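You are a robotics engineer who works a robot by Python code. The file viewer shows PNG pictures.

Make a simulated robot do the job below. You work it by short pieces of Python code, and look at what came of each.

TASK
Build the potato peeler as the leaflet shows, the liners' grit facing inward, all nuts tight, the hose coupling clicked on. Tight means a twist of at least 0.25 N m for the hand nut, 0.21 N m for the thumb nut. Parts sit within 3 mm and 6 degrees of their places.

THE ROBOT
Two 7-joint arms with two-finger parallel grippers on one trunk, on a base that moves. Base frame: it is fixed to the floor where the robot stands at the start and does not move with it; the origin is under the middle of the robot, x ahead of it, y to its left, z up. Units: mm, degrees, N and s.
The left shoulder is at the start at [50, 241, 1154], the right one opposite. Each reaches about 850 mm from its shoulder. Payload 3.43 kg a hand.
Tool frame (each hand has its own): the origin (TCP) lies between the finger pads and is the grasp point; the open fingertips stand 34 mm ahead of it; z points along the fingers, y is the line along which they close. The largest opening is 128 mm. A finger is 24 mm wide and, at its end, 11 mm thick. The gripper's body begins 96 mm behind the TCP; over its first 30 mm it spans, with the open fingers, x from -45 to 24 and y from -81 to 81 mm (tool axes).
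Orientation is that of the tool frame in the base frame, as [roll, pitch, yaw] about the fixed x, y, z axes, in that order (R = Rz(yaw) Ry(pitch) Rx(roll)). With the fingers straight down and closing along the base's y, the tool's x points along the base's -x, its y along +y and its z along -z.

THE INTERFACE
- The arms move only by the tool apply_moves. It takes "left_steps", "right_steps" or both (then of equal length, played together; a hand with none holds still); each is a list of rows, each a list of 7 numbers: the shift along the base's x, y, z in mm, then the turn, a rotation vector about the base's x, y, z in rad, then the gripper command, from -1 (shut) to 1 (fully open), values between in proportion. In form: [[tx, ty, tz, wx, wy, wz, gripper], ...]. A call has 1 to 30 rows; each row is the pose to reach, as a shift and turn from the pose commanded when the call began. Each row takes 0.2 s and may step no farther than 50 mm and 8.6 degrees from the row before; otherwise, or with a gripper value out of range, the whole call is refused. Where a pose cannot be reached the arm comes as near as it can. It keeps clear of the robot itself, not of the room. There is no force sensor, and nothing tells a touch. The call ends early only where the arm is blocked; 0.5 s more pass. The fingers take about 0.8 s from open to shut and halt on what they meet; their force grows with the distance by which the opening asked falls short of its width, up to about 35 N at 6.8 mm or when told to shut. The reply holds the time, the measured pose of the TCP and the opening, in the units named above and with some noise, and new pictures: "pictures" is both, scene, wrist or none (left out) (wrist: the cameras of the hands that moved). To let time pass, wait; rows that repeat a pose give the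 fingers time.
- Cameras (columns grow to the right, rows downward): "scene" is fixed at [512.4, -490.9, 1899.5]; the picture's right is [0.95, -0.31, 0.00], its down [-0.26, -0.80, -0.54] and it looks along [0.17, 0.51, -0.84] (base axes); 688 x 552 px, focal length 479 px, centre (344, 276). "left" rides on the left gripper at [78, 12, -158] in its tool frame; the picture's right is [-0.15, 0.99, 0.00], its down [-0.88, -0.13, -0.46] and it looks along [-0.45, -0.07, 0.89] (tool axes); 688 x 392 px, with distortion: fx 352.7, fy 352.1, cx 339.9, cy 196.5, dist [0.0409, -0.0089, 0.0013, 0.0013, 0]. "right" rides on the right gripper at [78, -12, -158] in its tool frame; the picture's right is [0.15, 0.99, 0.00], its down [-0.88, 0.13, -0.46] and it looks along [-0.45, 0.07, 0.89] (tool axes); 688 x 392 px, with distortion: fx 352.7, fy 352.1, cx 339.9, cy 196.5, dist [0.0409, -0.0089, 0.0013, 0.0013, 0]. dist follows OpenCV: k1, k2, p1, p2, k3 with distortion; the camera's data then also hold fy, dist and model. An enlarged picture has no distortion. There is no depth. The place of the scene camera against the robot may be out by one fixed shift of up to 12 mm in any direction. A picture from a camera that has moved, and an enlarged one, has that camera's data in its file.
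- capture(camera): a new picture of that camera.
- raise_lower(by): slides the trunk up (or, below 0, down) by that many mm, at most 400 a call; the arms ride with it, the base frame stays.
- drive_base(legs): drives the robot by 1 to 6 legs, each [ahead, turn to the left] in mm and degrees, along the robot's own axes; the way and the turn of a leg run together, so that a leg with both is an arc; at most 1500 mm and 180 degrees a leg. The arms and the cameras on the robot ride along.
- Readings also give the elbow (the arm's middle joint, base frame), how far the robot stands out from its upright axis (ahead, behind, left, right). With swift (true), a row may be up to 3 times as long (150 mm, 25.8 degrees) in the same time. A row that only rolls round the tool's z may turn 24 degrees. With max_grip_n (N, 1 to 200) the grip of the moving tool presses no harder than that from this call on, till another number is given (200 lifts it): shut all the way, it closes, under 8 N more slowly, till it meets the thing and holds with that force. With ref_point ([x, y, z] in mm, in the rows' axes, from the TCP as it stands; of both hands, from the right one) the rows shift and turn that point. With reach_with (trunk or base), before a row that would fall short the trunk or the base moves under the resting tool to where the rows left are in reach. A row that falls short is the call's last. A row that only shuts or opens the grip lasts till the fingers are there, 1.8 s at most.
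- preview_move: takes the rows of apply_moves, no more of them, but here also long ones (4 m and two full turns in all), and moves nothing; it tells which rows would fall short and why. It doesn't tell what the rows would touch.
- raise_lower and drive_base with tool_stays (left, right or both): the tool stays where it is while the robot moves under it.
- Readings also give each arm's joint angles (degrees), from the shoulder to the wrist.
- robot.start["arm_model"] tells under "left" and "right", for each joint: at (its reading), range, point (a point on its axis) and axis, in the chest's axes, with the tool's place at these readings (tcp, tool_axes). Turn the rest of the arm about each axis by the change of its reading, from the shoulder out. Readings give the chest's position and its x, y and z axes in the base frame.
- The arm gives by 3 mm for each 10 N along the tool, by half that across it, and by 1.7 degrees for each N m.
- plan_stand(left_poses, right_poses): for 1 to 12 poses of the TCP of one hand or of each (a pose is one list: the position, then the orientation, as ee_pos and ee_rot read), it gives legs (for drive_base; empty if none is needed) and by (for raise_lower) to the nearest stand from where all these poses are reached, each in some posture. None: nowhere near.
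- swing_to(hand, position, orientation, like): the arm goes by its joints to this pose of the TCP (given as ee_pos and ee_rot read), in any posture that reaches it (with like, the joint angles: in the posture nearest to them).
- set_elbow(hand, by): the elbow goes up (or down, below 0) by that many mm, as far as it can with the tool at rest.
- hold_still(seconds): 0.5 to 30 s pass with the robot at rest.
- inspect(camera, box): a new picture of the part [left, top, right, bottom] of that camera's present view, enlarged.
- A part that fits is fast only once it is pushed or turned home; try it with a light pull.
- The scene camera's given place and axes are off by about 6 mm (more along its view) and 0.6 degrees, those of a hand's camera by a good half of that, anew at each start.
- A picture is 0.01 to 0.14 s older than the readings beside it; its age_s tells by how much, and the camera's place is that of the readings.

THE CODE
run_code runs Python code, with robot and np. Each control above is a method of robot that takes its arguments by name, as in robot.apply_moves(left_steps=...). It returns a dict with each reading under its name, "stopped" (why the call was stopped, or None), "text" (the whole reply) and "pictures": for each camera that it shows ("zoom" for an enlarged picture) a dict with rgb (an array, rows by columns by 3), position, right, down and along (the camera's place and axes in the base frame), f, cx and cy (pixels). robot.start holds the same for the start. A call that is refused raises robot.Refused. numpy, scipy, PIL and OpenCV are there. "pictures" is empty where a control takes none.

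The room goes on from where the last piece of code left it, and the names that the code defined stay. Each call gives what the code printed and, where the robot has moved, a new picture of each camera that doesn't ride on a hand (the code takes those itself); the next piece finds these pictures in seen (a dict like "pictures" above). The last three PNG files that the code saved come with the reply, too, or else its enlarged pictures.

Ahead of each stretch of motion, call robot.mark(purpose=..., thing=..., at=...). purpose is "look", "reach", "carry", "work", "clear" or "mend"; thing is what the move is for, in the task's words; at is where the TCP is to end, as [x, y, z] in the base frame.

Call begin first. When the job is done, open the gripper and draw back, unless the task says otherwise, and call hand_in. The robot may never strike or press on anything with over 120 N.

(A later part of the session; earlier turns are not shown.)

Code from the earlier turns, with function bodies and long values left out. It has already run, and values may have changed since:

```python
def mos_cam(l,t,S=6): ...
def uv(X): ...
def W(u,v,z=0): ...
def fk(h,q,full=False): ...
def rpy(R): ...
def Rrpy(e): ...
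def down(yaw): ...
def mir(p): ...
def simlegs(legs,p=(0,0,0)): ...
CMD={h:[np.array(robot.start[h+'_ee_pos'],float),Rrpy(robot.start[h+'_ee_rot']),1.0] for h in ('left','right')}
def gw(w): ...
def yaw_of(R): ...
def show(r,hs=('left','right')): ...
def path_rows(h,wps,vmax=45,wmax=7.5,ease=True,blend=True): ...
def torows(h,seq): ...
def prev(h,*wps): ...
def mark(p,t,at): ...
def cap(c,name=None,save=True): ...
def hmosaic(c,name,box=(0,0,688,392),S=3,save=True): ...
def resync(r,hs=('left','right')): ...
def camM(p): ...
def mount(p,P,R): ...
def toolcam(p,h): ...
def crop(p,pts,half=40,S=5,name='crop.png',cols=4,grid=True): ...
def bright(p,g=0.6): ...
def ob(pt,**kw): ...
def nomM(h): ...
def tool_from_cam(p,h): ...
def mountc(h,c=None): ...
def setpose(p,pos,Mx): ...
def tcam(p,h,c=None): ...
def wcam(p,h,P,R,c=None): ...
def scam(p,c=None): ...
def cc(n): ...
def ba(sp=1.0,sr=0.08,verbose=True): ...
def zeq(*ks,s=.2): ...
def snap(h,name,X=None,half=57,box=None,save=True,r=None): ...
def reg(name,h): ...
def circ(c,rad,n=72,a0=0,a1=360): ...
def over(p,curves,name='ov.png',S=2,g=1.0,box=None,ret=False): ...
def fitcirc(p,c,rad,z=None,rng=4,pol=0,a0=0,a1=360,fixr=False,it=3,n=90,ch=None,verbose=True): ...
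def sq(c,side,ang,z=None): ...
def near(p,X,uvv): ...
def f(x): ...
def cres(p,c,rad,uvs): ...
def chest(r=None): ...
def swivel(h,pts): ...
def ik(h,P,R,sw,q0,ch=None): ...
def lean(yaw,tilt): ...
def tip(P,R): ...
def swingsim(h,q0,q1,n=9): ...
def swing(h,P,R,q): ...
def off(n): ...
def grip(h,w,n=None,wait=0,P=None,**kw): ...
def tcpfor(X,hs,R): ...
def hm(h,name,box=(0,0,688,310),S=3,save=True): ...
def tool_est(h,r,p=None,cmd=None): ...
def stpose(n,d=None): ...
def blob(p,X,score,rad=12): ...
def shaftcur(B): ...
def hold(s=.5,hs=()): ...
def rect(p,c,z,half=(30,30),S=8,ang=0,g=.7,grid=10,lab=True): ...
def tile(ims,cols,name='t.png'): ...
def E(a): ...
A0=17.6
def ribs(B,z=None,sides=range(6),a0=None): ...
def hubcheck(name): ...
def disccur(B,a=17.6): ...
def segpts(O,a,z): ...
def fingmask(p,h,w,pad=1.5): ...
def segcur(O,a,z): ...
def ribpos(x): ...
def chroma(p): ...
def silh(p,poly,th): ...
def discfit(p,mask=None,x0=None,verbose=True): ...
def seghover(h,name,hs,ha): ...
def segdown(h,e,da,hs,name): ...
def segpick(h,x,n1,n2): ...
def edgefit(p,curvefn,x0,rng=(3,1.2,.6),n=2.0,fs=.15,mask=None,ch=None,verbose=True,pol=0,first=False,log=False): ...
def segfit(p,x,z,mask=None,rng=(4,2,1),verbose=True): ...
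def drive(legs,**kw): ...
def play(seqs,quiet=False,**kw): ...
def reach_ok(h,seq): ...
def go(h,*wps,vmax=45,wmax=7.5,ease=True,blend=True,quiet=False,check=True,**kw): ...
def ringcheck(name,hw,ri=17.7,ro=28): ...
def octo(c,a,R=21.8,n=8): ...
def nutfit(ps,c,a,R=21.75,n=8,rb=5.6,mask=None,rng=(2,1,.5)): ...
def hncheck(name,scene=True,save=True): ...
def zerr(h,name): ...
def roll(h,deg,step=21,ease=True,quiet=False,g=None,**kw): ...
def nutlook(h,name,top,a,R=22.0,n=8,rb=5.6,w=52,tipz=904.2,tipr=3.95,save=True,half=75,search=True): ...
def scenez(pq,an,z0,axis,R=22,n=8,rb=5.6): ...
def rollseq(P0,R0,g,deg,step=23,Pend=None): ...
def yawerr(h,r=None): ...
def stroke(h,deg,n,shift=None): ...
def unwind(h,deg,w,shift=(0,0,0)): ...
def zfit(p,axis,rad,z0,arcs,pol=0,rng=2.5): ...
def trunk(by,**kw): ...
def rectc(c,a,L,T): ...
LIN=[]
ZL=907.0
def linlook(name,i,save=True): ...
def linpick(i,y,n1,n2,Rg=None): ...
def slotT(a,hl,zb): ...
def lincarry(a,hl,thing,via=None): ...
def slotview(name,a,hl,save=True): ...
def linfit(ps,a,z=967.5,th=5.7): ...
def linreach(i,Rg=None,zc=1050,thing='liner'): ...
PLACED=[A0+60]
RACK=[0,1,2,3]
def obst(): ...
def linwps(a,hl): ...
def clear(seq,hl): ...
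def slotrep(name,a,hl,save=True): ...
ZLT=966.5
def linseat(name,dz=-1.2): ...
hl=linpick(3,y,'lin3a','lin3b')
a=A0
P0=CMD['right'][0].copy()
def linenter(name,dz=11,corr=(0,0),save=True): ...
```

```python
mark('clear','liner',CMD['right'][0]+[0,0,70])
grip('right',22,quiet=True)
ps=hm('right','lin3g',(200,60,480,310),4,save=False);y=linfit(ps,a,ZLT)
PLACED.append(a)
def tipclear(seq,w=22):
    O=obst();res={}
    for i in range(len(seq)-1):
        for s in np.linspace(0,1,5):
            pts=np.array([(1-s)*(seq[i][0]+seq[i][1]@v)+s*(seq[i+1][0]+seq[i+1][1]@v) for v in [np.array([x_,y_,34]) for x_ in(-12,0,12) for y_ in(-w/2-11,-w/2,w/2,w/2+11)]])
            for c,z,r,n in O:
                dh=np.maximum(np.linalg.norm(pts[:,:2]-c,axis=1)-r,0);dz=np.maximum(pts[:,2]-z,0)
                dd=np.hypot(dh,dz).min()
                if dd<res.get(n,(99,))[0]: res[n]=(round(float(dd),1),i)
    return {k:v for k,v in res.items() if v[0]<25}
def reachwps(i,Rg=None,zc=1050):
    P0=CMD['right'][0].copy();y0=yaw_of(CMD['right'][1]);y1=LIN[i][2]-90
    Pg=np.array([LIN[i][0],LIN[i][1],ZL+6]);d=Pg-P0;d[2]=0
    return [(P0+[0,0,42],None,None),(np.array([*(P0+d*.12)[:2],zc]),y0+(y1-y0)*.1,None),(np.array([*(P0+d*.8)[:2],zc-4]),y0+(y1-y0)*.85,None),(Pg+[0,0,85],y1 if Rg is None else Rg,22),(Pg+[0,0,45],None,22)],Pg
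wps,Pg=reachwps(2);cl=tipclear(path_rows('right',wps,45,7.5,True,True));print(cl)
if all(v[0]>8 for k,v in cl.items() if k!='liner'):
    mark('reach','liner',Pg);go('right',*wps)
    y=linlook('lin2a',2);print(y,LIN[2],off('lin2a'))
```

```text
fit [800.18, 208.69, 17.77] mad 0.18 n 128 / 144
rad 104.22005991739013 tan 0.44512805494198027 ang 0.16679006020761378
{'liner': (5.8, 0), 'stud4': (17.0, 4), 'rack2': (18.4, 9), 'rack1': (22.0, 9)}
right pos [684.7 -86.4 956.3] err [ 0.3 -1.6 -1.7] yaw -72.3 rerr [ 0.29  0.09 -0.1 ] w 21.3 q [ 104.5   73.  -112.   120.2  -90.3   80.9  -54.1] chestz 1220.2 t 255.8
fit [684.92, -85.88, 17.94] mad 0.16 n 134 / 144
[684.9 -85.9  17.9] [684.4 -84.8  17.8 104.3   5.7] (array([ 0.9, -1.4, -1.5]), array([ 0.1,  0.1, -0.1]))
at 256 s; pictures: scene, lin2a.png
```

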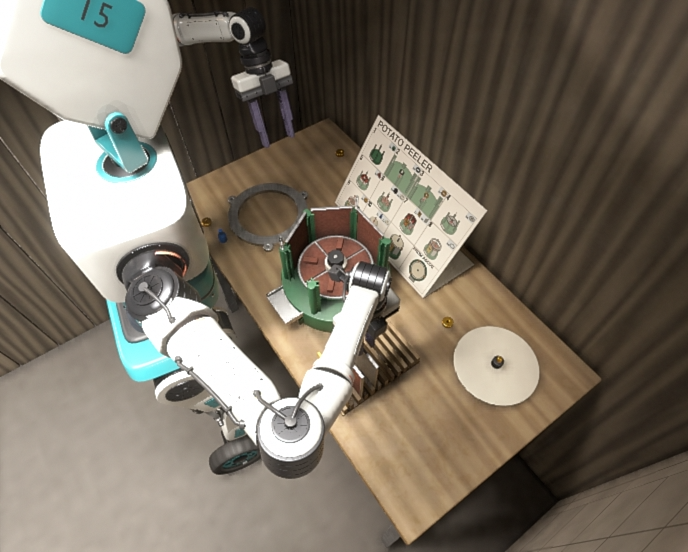

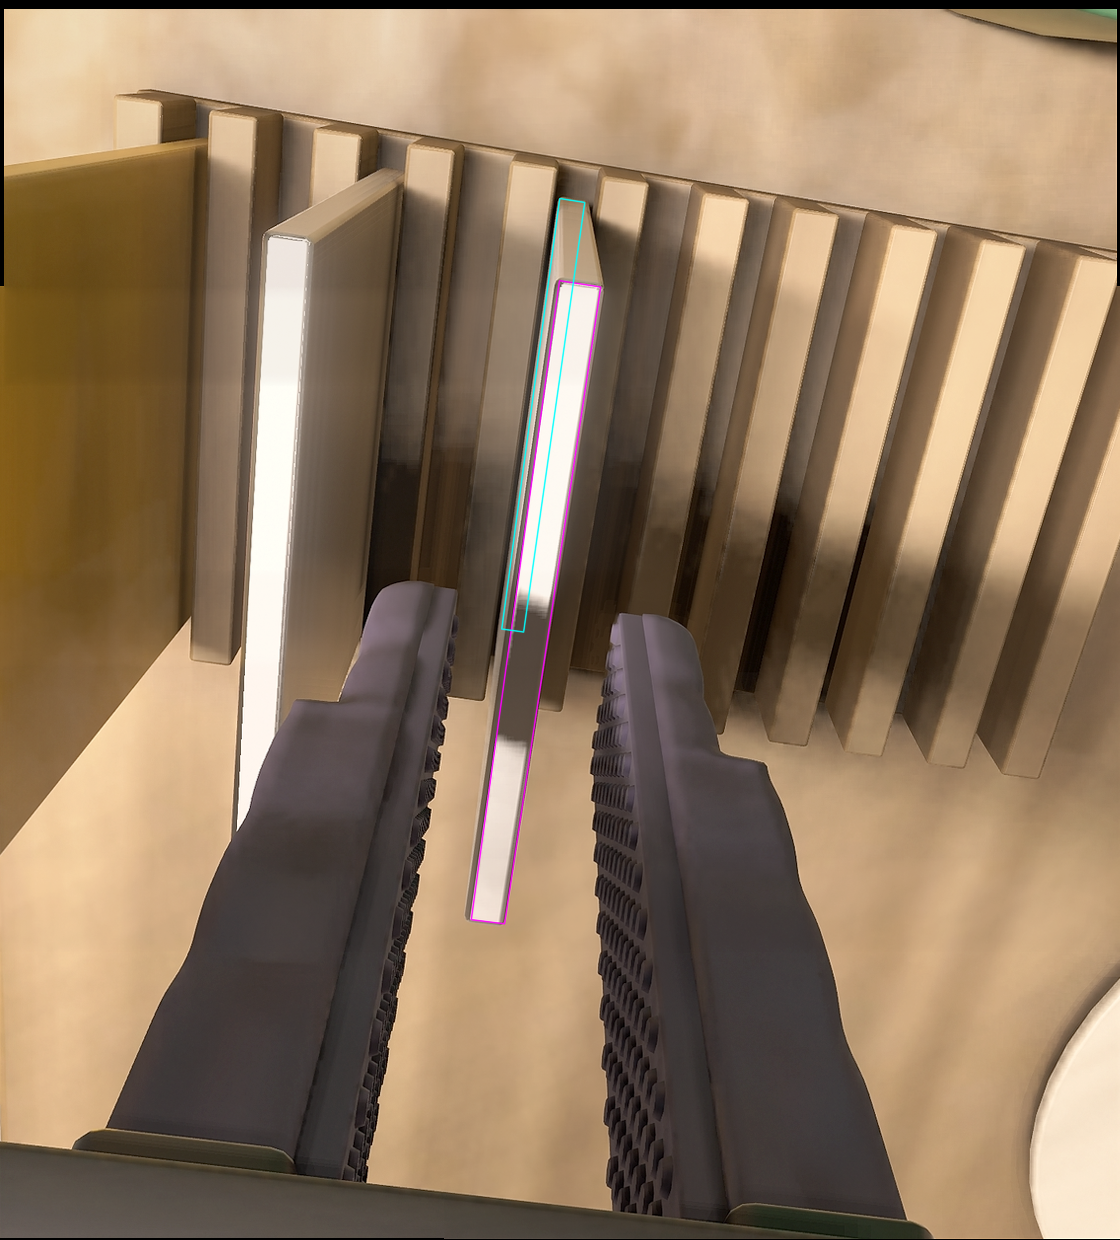

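```python
y[2]=17.75
hl=linpick(2,y,'lin2a','lin2b');RACK.remove(2)
a=A0+240
wps,T,R=linwps(a,hl);print(T,yaw_of(R), 'grit dir', R@(CMD['right'][1].T@E(17.7)), 'inward',-E(a))
seq=path_rows('right',wps,42,7.5,True,True);print(len(seq),clear(seq,hl));print(reach_ok('right',seq));print(uv(T))
for s in seq: print(s[0],round(yaw_of(s[1]),1))
```

```text
right pos [684.5 -83.9 911.2] err [ 0.3  0.9 -1.8] yaw -72.3 rerr [ 0.29  0.09 -0.13] w 6.5 q [  99.7   71.  -116.2  118.5  -95.3   73.6  -52.9] chestz 1223.7 t 257.8
fit [685.09, -85.23, 17.95] mad 0.08 n 56 / 144
top centre in tool [-1.5  0.2  4.7] ang 0.3023337621962128 (array([ 0.3,  0.9, -1.3]), array([ 0.2,  0.1, -0.2]))
[ 676.8   73.7 1103.7] -12.399999999999961 grit dir [0.2 1.  0. ] inward [ 0.2  1.  -0. ]
16 {'post4': (np.float64(6.4), 14), 'stud4': (np.float64(3.3), 13), 'post3': (np.float64(6.4), 14), 'rib3': (np.float64(6.4), 14), 'rib4': (np.float64(6.4), 14)}
every row is in reach
[ 668.8 -127.4]
[684.2 -84.8 933.6] -72.2
[684.2 -84.7 974.7] -72.2
[ 684.1  -84.4 1015.8] -72.2
[ 684.1  -83.5 1056.9] -72.2
[ 683.9  -78.  1097.5] -70.4
[ 683.2  -63.2 1135.8] -68.2
[ 682.2  -43.  1152.3] -62.6
[ 681.6  -29.6 1153.3] -55.3
[ 681.   -17.  1154.1] -48.0
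[ 680.4   -4.5 1154.8] -40.6
[ 679.8    8.5 1155.2] -33.3
[ 679.2   22.8 1155.5] -25.9
[ 678.4   39.  1155.6] -18.6
[ 677.4   60.4 1152.7] -12.4
[ 676.8   73.7 1116. ] -12.4
[ 676.8   73.7 1103.7] -12.4
at 258 s; pictures: scene, lin2b.png
```

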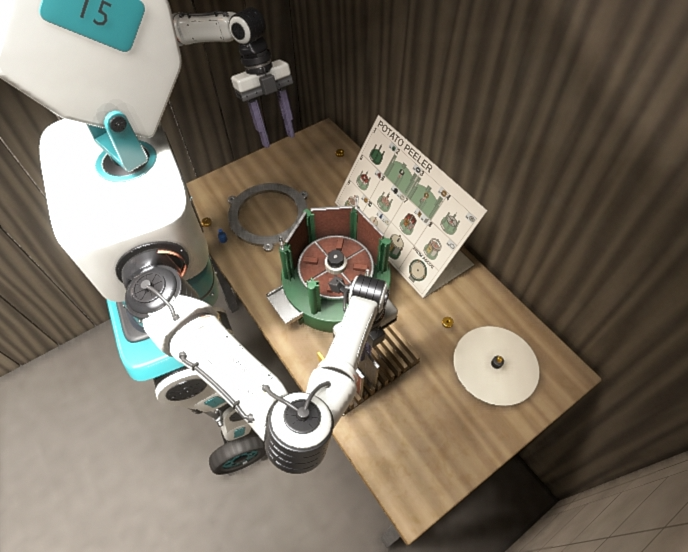

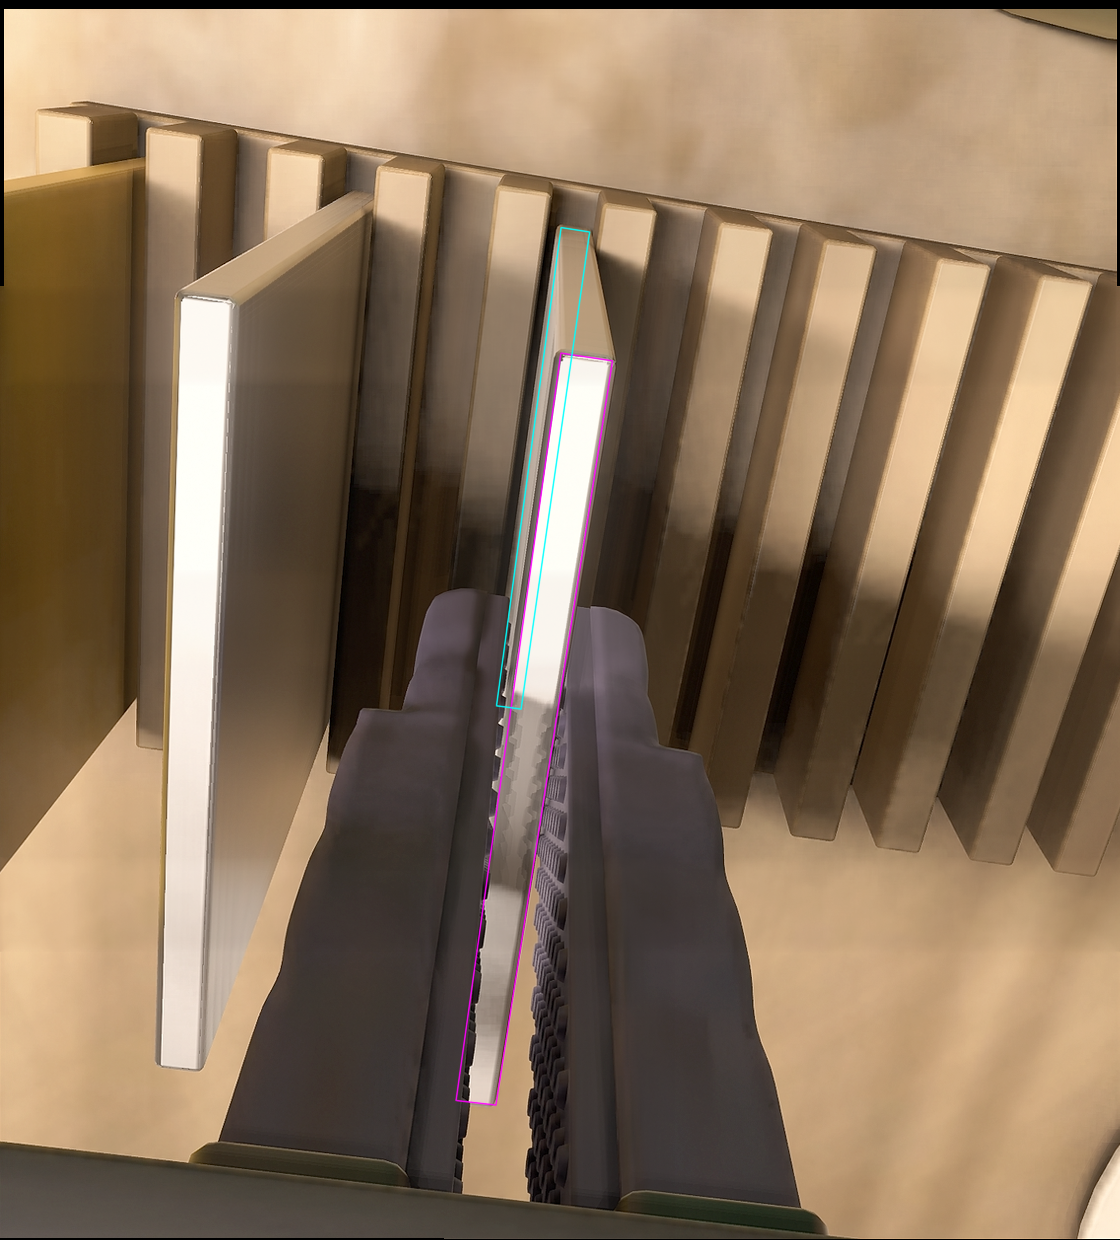

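```python
P0=CMD['right'][0].copy();y0=yaw_of(CMD['right'][1]);y1=yaw_of(R);d=T-P0;d[2]=0;zt=T[2]+54
wps=[(P0+[0,0,45],None,None),(P0+d*.01+[0,0,155],None,None),(np.array([*(P0+d*.25)[:2],zt-10]),y0+(y1-y0)*.3,None),(np.array([*(P0+d*.8)[:2],zt+3]),y0+(y1-y0)*.9,None),(T+[0,0,45],R,None),(T+[0,0,20],None,None),(T,None,None)]
seq=path_rows('right',wps,36,7.5,True,True);cl=clear(seq,hl);print(len(seq),cl)
if cl['stud4'][0]>5:
    mark('carry','liner',T-[0,0,132]);go('right',*wps,vmax=36)
    e=slotrep('lin2c',a,hl)
```

```text
16 {'post4': (np.float64(6.4), 14), 'post3': (np.float64(6.4), 14), 'rib3': (np.float64(6.4), 14), 'stud4': (np.float64(5.9), 13), 'rib4': (np.float64(6.4), 14)}
right pos [ 675.9   74.8 1102.3] err [-0.9  1.1 -1.4] yaw -12.5 rerr [ 0.05 -0.22 -0.1 ] w 6.4 q [113.9  44.8 -95.6 114.6 -70.   93.1 -90.7] chestz 1221.5 t 261.5
bottom z 957.7 rad,tan err [-1.  -0.6] (array([-0.6,  0.8, -1.3]), array([ 0.1, -0.1, -0.1]))
at 261 s; pictures: scene, lin2c.png
```

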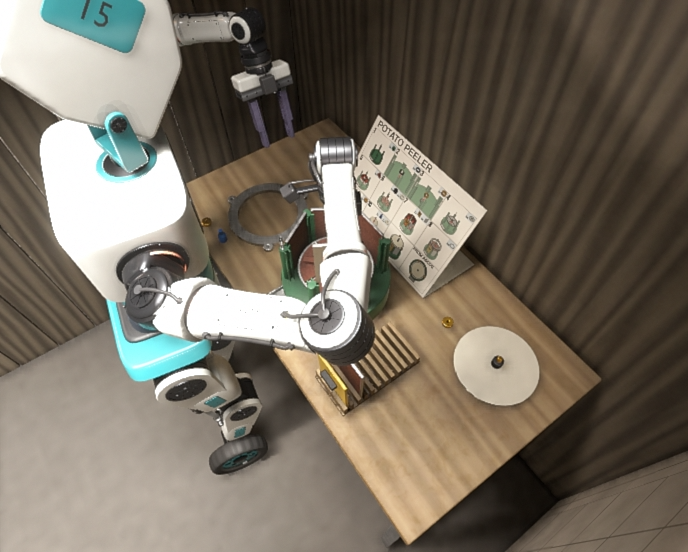

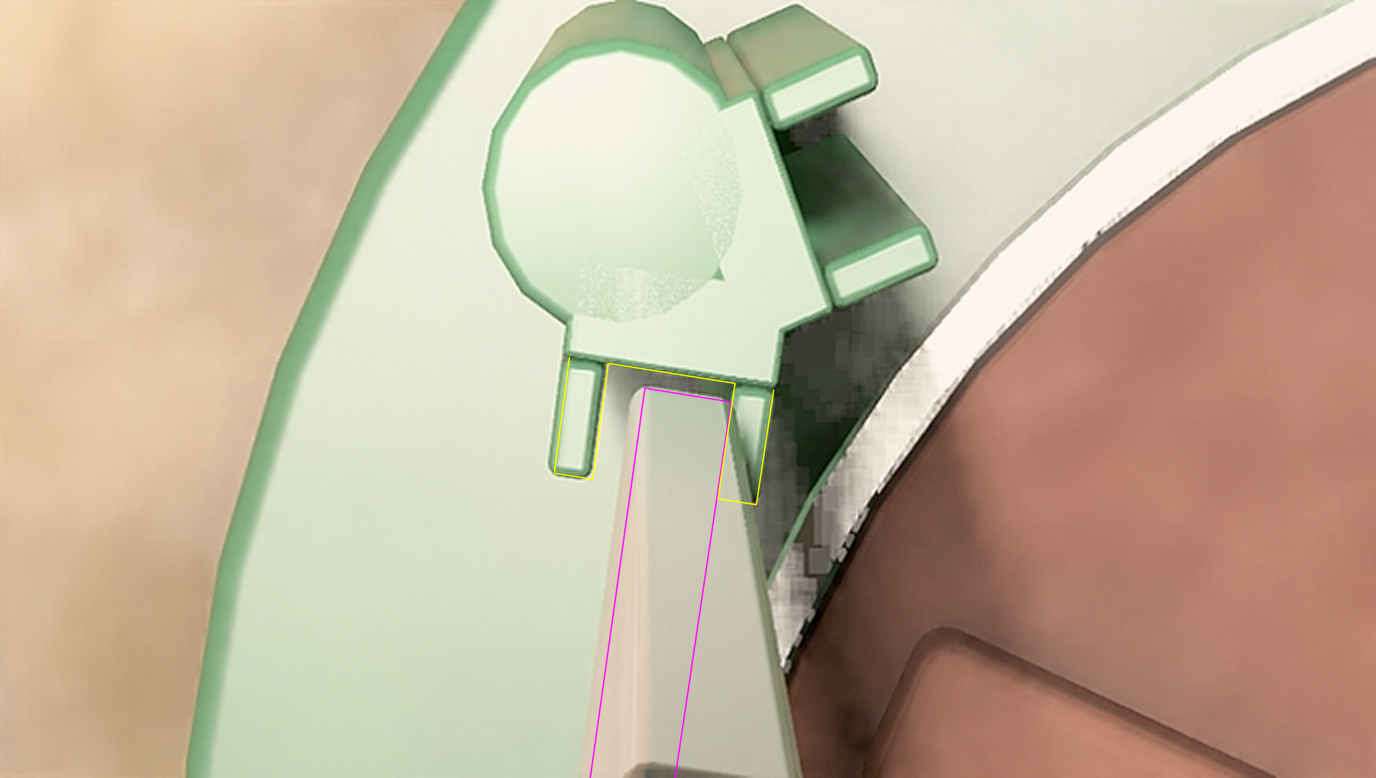

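```python
d,dr=linenter('lin2e',dz=12,corr=(.7,.4))
```

```text
right pos [ 676.7   73.8 1091.8] err [-0.3  0.9  0.1] yaw -12.6 rerr [-0.02 -0.1  -0.2 ] w 6.4 q [112.7  44.9 -96.2 115.1 -71.3  92.2 -90.5] chestz 1221.4 t 262.6
bottom z 946.8 rad,tan err [-0.2 -0.1] (array([-0.3,  1. , -0.2]), array([ 0. , -0. , -0.2]))
at 263 s; pictures: scene, lin2e.png
```

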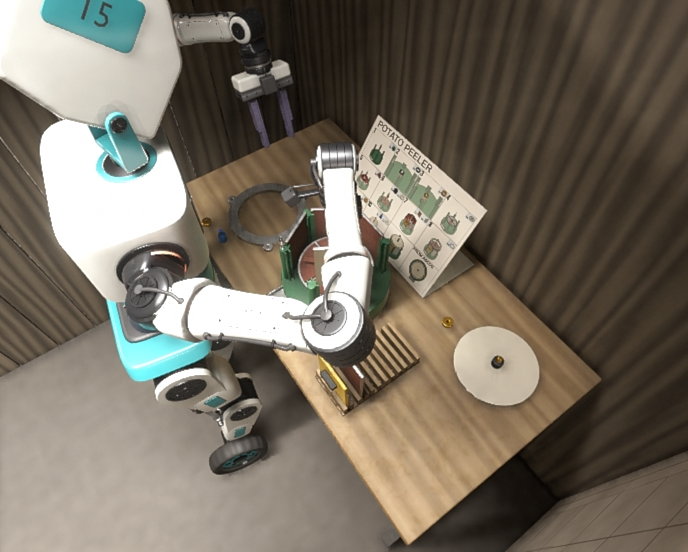

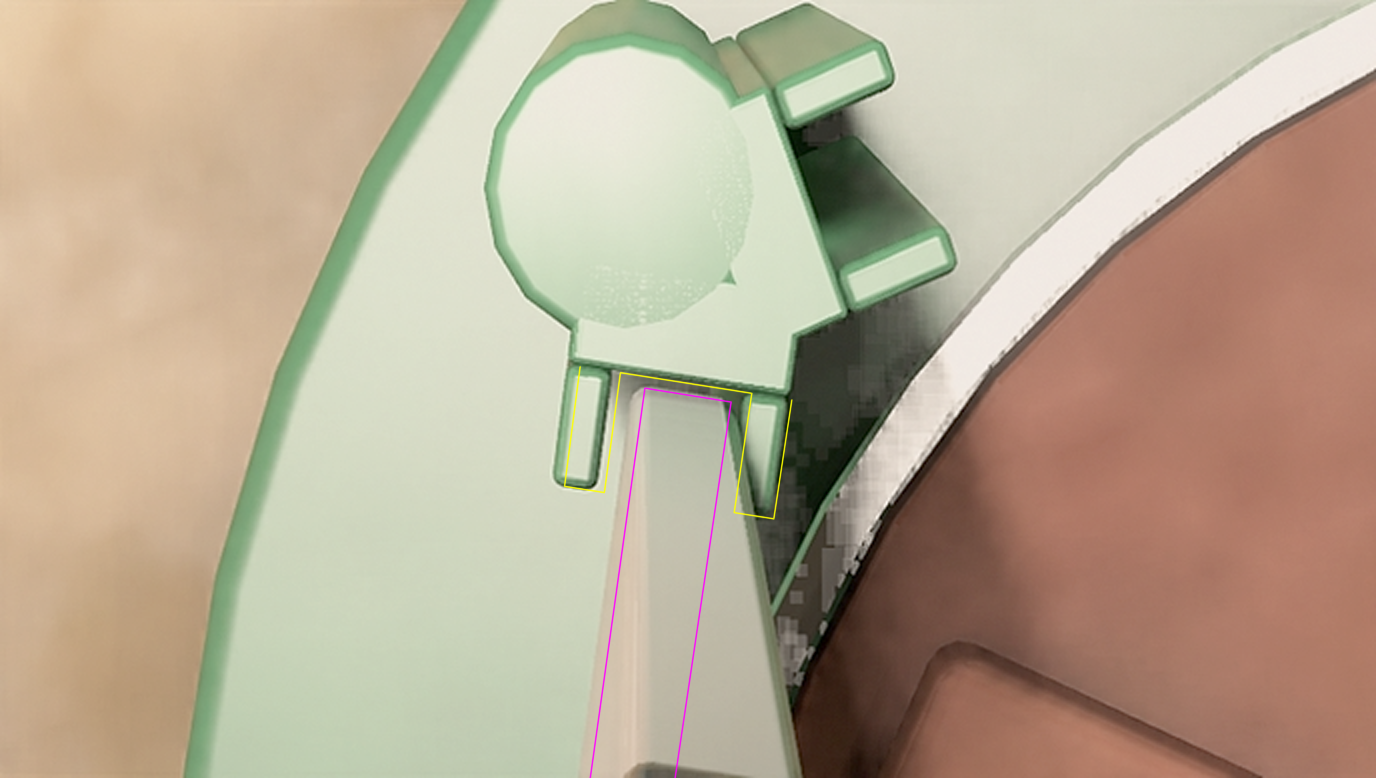

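```python
linseat('lin2f',dz=-.5)
```

```text
right pos [675.6  74.2 971. ] err [-1.4  1.3  0.3] yaw -12.5 rerr [-0.02 -0.1  -0.1 ] w 6.4 q [ 100.5   45.  -104.9  118.6  -87.    79.9  -87.9] chestz 1221.4 t 264.4
top z 966.8685984454729 (array([-0.5,  1.6,  0.9]), array([ 0. , -0. , -0.1]))
at 264 s; pictures: scene, lin2f.png
```

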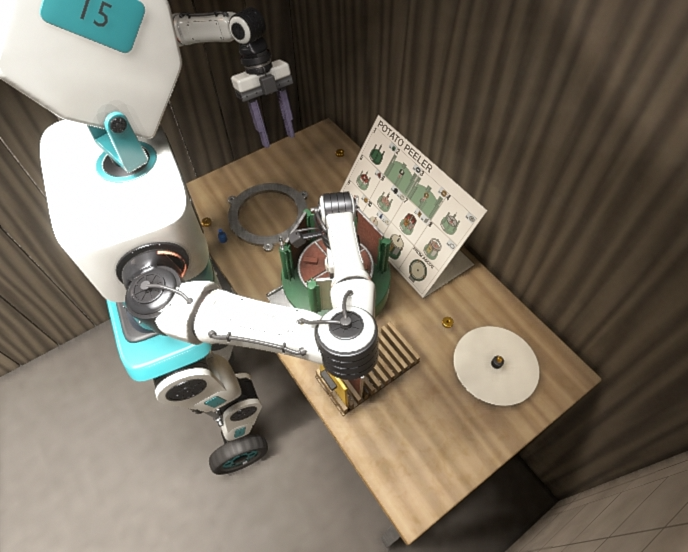

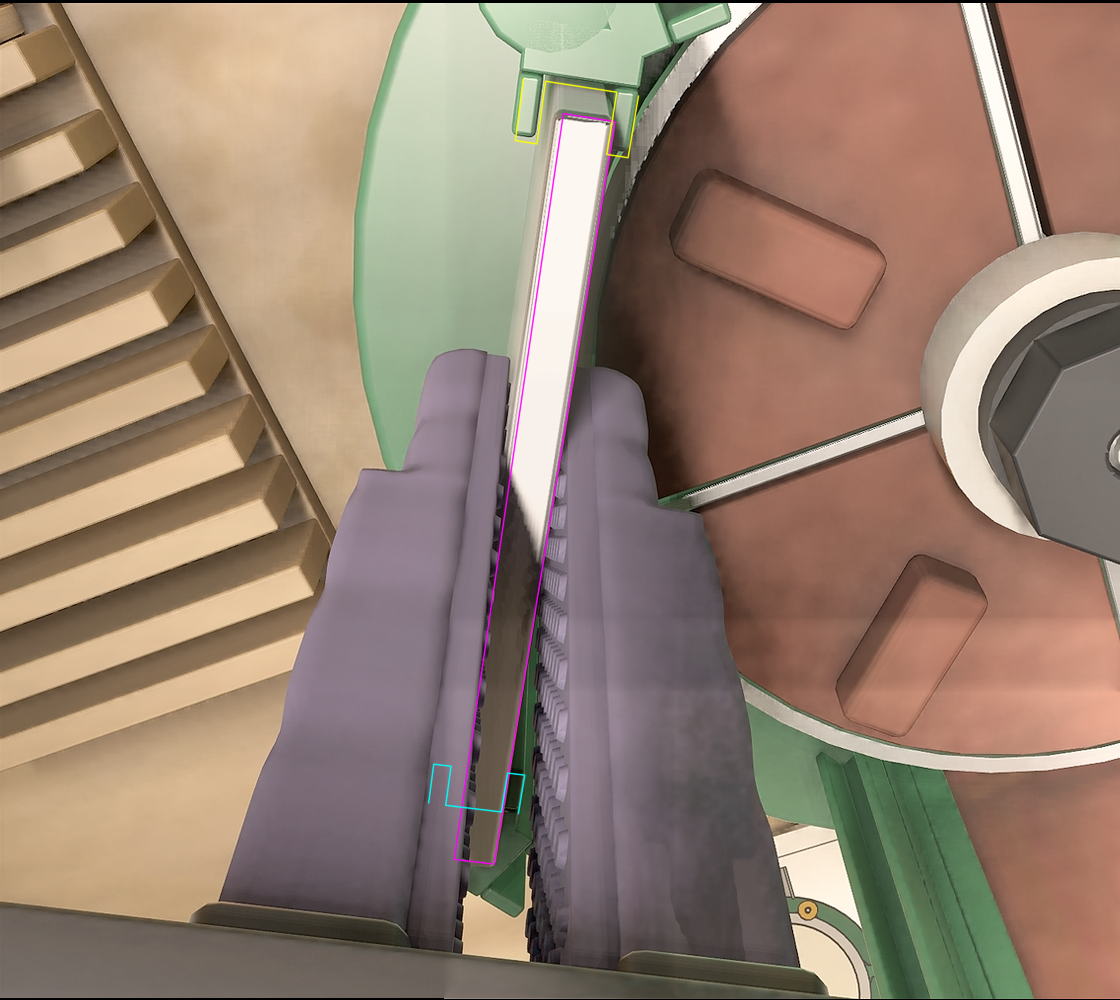

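```python
mark('clear','liner',CMD['right'][0]+[0,0,50])
grip('right',22,quiet=True)
ps=hm('right','lin2g',(200,60,480,310),4,save=False);y=linfit(ps,a,ZLT)
PLACED.append(a)
P0=CMD['right'][0].copy();y0=yaw_of(CMD['right'][1]);y1=LIN[1][2]-90;Pg=np.array([LIN[1][0],LIN[1][1],ZL+6]);d=Pg-P0;d[2]=0
wps=[(P0+[0,0,25],None,None),(P0+[0,0,47]+d*.02,None,None),(np.array([*(P0+d*.3)[:2],1022]),y0+(y1-y0)*.25,None),(np.array([*(P0+d*.9)[:2],990]),y1,None),(Pg+[0,0,45],None,22)]
seq=path_rows('right',wps,40,7.5,True,True);cl=tipclear(seq);print(cl)
for s in seq: print(s[0],round(yaw_of(s[1]),1))
if all(v[0]>8 for k,v in cl.items() if k!='liner') and cl['liner'][0]>4:
    mark('reach','liner',Pg);go('right',*wps,vmax=40)
    y=linlook('lin1a',1);print(y,LIN[1],off('lin1a'))
```

```text
fit [679.27, 73.11, 258.13] mad 0.14 n 144 / 144
rad 105.8913786410272 tan 1.0616203312755843 ang 0.5273760849492533
{'liner': (3.8, 0), 'rack1': (18.4, 10)}
[677.   72.9 989.3] -12.4
[ 676.    66.9 1018.6] -14.0
[ 671.9   44.3 1021.3] -21.0
[ 667.5   20.1 1022. ] -28.0
[ 664.3    2.2 1021.2] -35.0
[ 661.4  -14.  1018.9] -42.0
[ 658.6  -29.3 1015. ] -49.0
[ 655.9  -44.1 1009.5] -55.9
[ 653.2  -59.1 1002.3] -62.9
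[650.4 -74.9 993.3] -69.9
[647.2 -92.6 968.2] -72.2
[646.4 -97.2 958. ] -72.2
at 265 s; pictures: scene, 813_zoom.png, 814_zoom.png, 815_zoom.png
```

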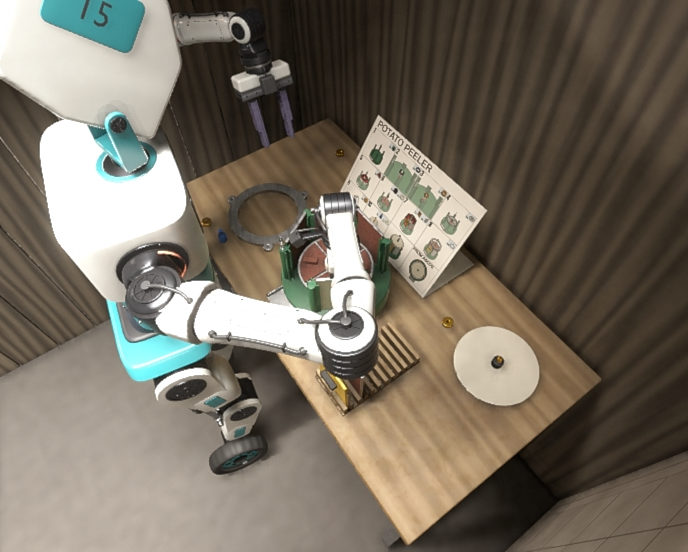

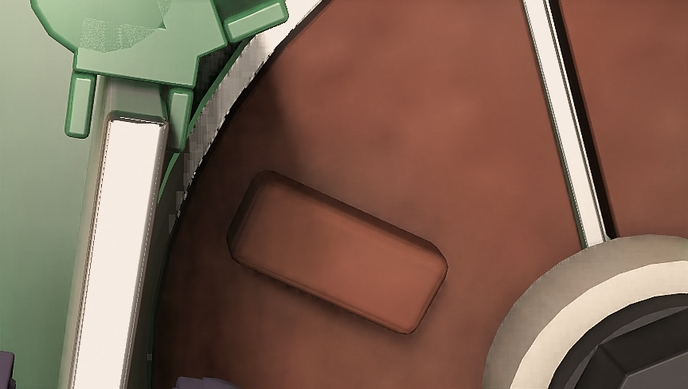

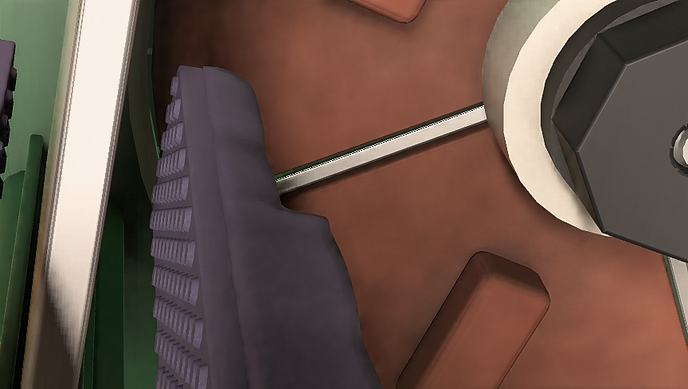

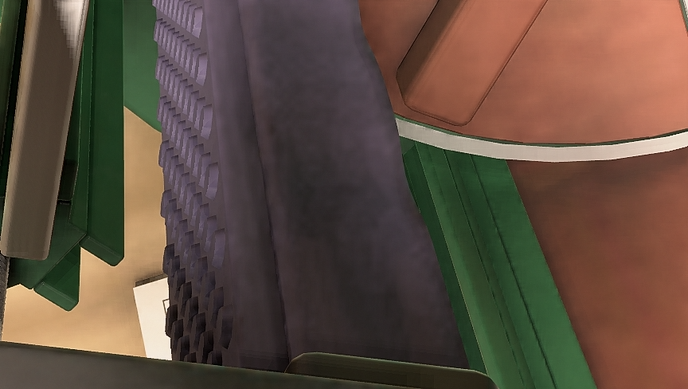

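```python
wps=[(P0+[0,0,42],None,None),(P0+[0,0,56]+d*.1,y0+(y1-y0)*.08,None),(np.array([*(P0+d*.4)[:2],1025]),y0+(y1-y0)*.4,None),(np.array([*(P0+d*.9)[:2],990]),y1,None),(Pg+[0,0,45],None,22)]
seq=path_rows('right',wps,36,7.5,True,True);cl=tipclear(seq);print(cl)
if all(v[0]>8 for k,v in cl.items() if k!='liner') and cl['liner'][0]>4.5:
    mark('reach','liner',Pg);go('right',*wps,vmax=36)
    y=linlook('lin1a',1);print(y,LIN[1],off('lin1a'))
```

```text
{'liner': (4.4, 0), 'rack1': (18.4, 10)}
at 265 s; pictures: none, as the robot has not moved
```

```python
mark('reach','liner',Pg);go('right',*wps,vmax=36)
y=linlook('lin1a',1);print(y,LIN[1],off('lin1a'))
```

```text
right pos [644.3 -97.3 957.7] err [-2.1 -0.1 -0.3] yaw -72.0 rerr [0.25 0.19 0.15] w 21.5 q [ 100.8   80.7 -108.2  128.2  -93.1   82.9  -53.2] chestz 1223.8 t 268.1
fit [645.66, -97.7, 17.91] mad 0.11 n 135 / 144
[645.7 -97.7  17.9] [646.4 -97.2  17.8 103.9   5.6] (array([-2.1,  0.1, -0.5]), array([0.2, 0.2, 0. ]))
at 268 s; pictures: scene, lin1a.png
```

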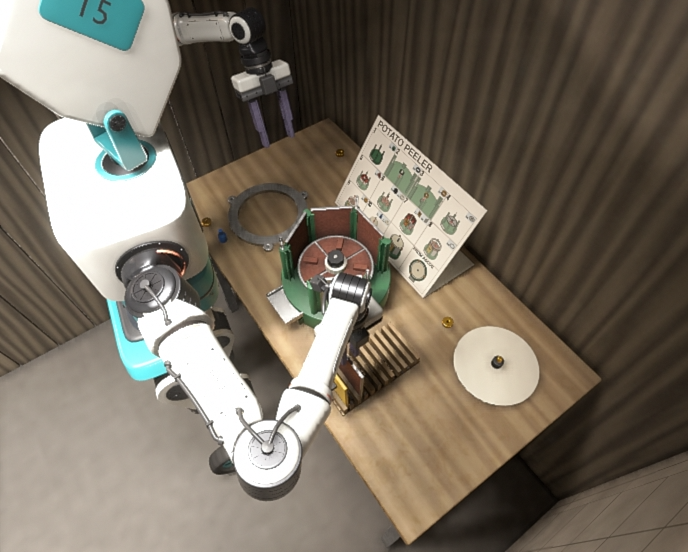

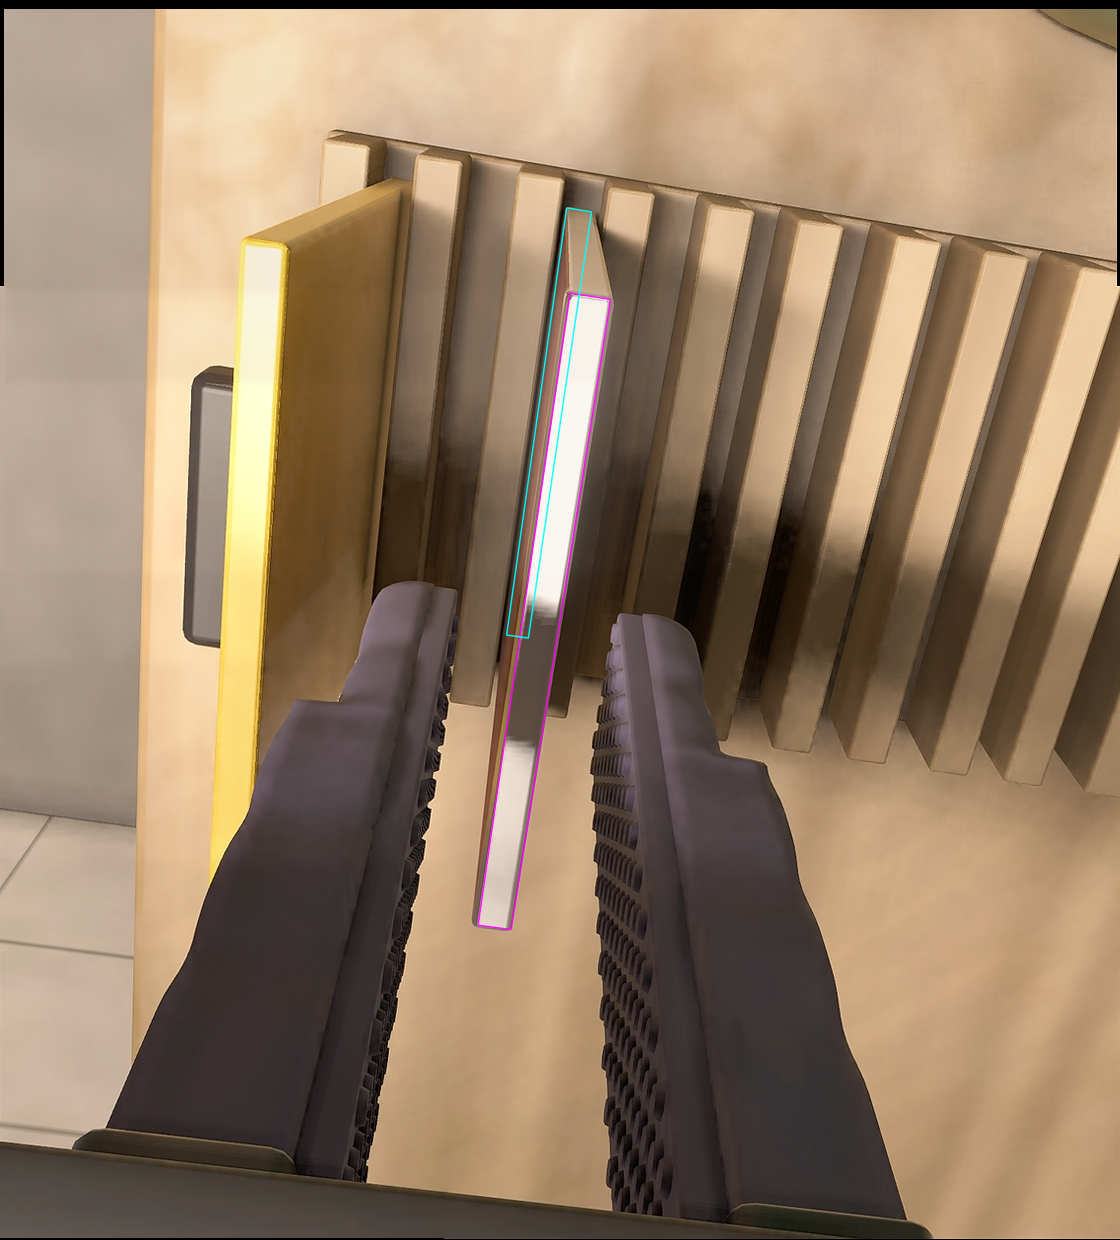

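```python
y[2]=17.75
hl=linpick(1,y,'lin1a','lin1b');RACK.remove(1)
a=A0-60
T,R=slotT(a,hl,959);print(T,yaw_of(R), 'grit dir', R@(CMD['right'][1].T@E(197.7)), 'inward',-E(a))
P0=CMD['right'][0].copy();y0=yaw_of(CMD['right'][1]);y1=yaw_of(R);d=T-P0;d[2]=0;zt=T[2]+54
wps=[(P0+[0,0,45],None,None),(P0+d*.03+[0,0,150],None,None),(np.array([*(P0+d*.3)[:2],zt-6]),y0+(y1-y0)*.3,None),(np.array([*(P0+d*.85)[:2],zt+3]),y0+(y1-y0)*.9,None),(T+[0,0,45],R,None),(T+[0,0,20],None,None),(T,None,None)]
seq=path_rows('right',wps,38,7.5,True,True);cl=clear(seq,hl);print(len(seq),cl);print(reach_ok('right',seq))
```

```text
right pos [646.3 -97.3 912.6] err [-1.   0.5 -0.4] yaw -72.6 rerr [ 0.13  0.25 -0.31] w 6.4 q [  94.6   78.6 -111.   125.9  -98.9   76.2  -52. ] chestz 1223.8 t 270.0
fit [647.05, -97.7, 18.07] mad 0.14 n 54 / 144
top centre in tool [-0.9  0.   5.5] ang 0.6446947931232074 (array([-0.6,  1. , -0.5]), array([ 0.1,  0.2, -0.3]))
[ 779.6  106.2 1104.5] -132.4 grit dir [-0.7  0.7  0. ] inward [-0.7  0.7 -0. ]
16 {'liner': (np.float64(8.6), 14), 'post4': (np.float64(6.4), 14), 'rib4': (np.float64(6.4), 14), 'stud4': (np.float64(5.6), 13), 'rib5': (np.float64(6.4), 14), 'post5': (np.float64(6.4), 14)}
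every row is in reach
at 270 s; pictures: scene, lin1b.png
```

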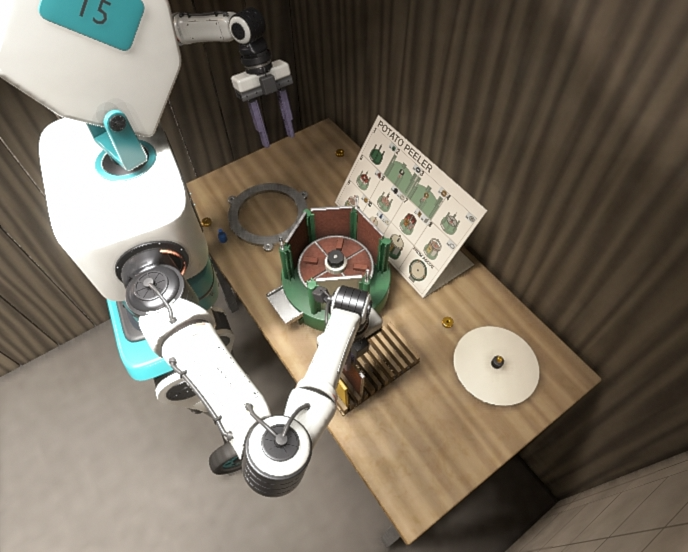

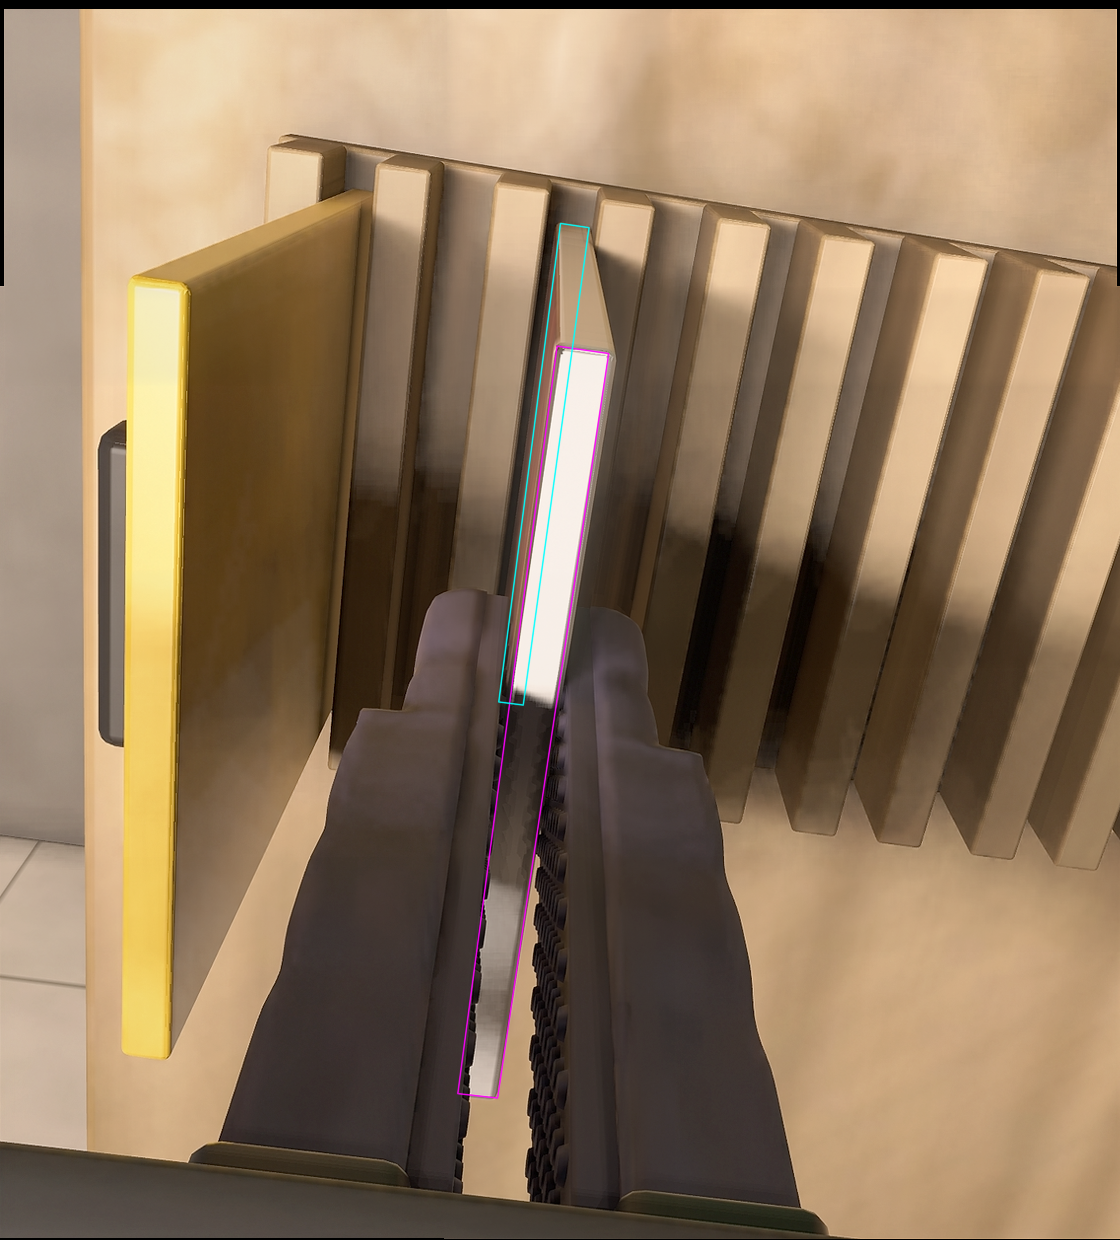

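```python
mark('carry','liner',T-[0,0,132]);go('right',*wps,vmax=38)
e=slotrep('lin1c',a,hl)
```

```text
right pos [ 779.7  107.4 1103.5] err [ 0.1  1.2 -1. ] yaw -132.5 rerr [ 0.35  0.09 -0.1 ] w 6.4 q [ 114.6   31.  -104.1   87.5  -68.8   89.9   13.7] chestz 1222.0 t 273.7
bottom z 958.2 rad,tan err [-1.6  1.1] (array([-0.1,  1. , -0.8]), array([ 0.3,  0.1, -0.1]))
at 274 s; pictures: scene, lin1c.png
```

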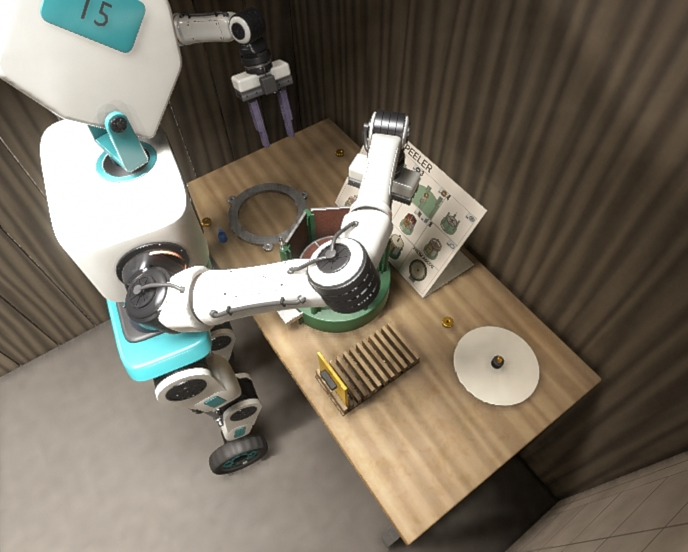

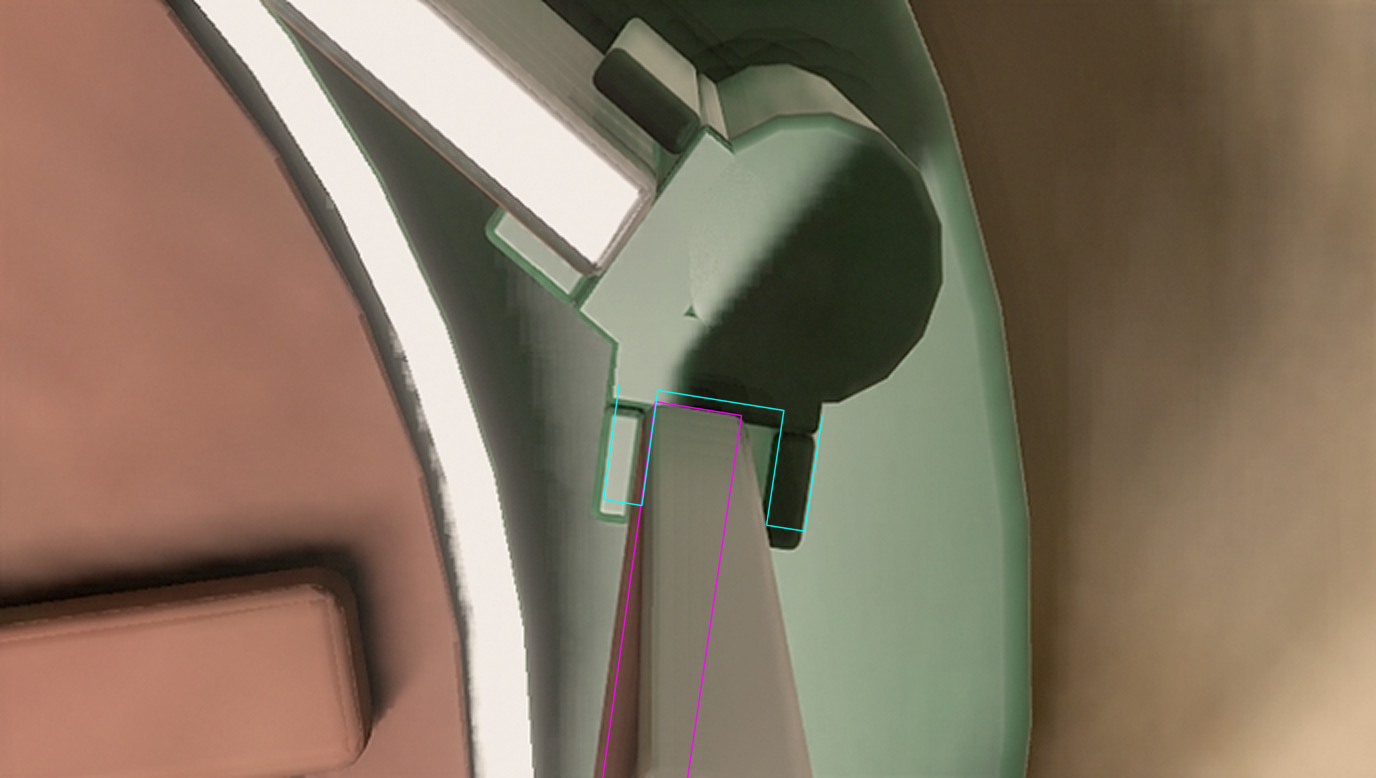

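```python
P0=CMD['right'][0].copy()
go('right',(P0+1.2*E(a)-1.9*E(a+90)-[0,0,3],None,None))
e=slotrep('lin1d',a,hl)
```

```text
right pos [ 779.2  104.6 1099.3] err [ 0.   0.6 -2.2] yaw -132.5 rerr [ 0.35  0.09 -0.1 ] w 6.4 q [ 114.5   31.5 -104.3   88.   -69.    89.7   13.6] chestz 1222.0 t 274.2
bottom z 955.9 rad,tan err [ 0.2 -1. ] (array([ 0.2,  0.6, -0.1]), array([ 0.3,  0.1, -0.1]))
at 274 s; pictures: scene, lin1d.png
```

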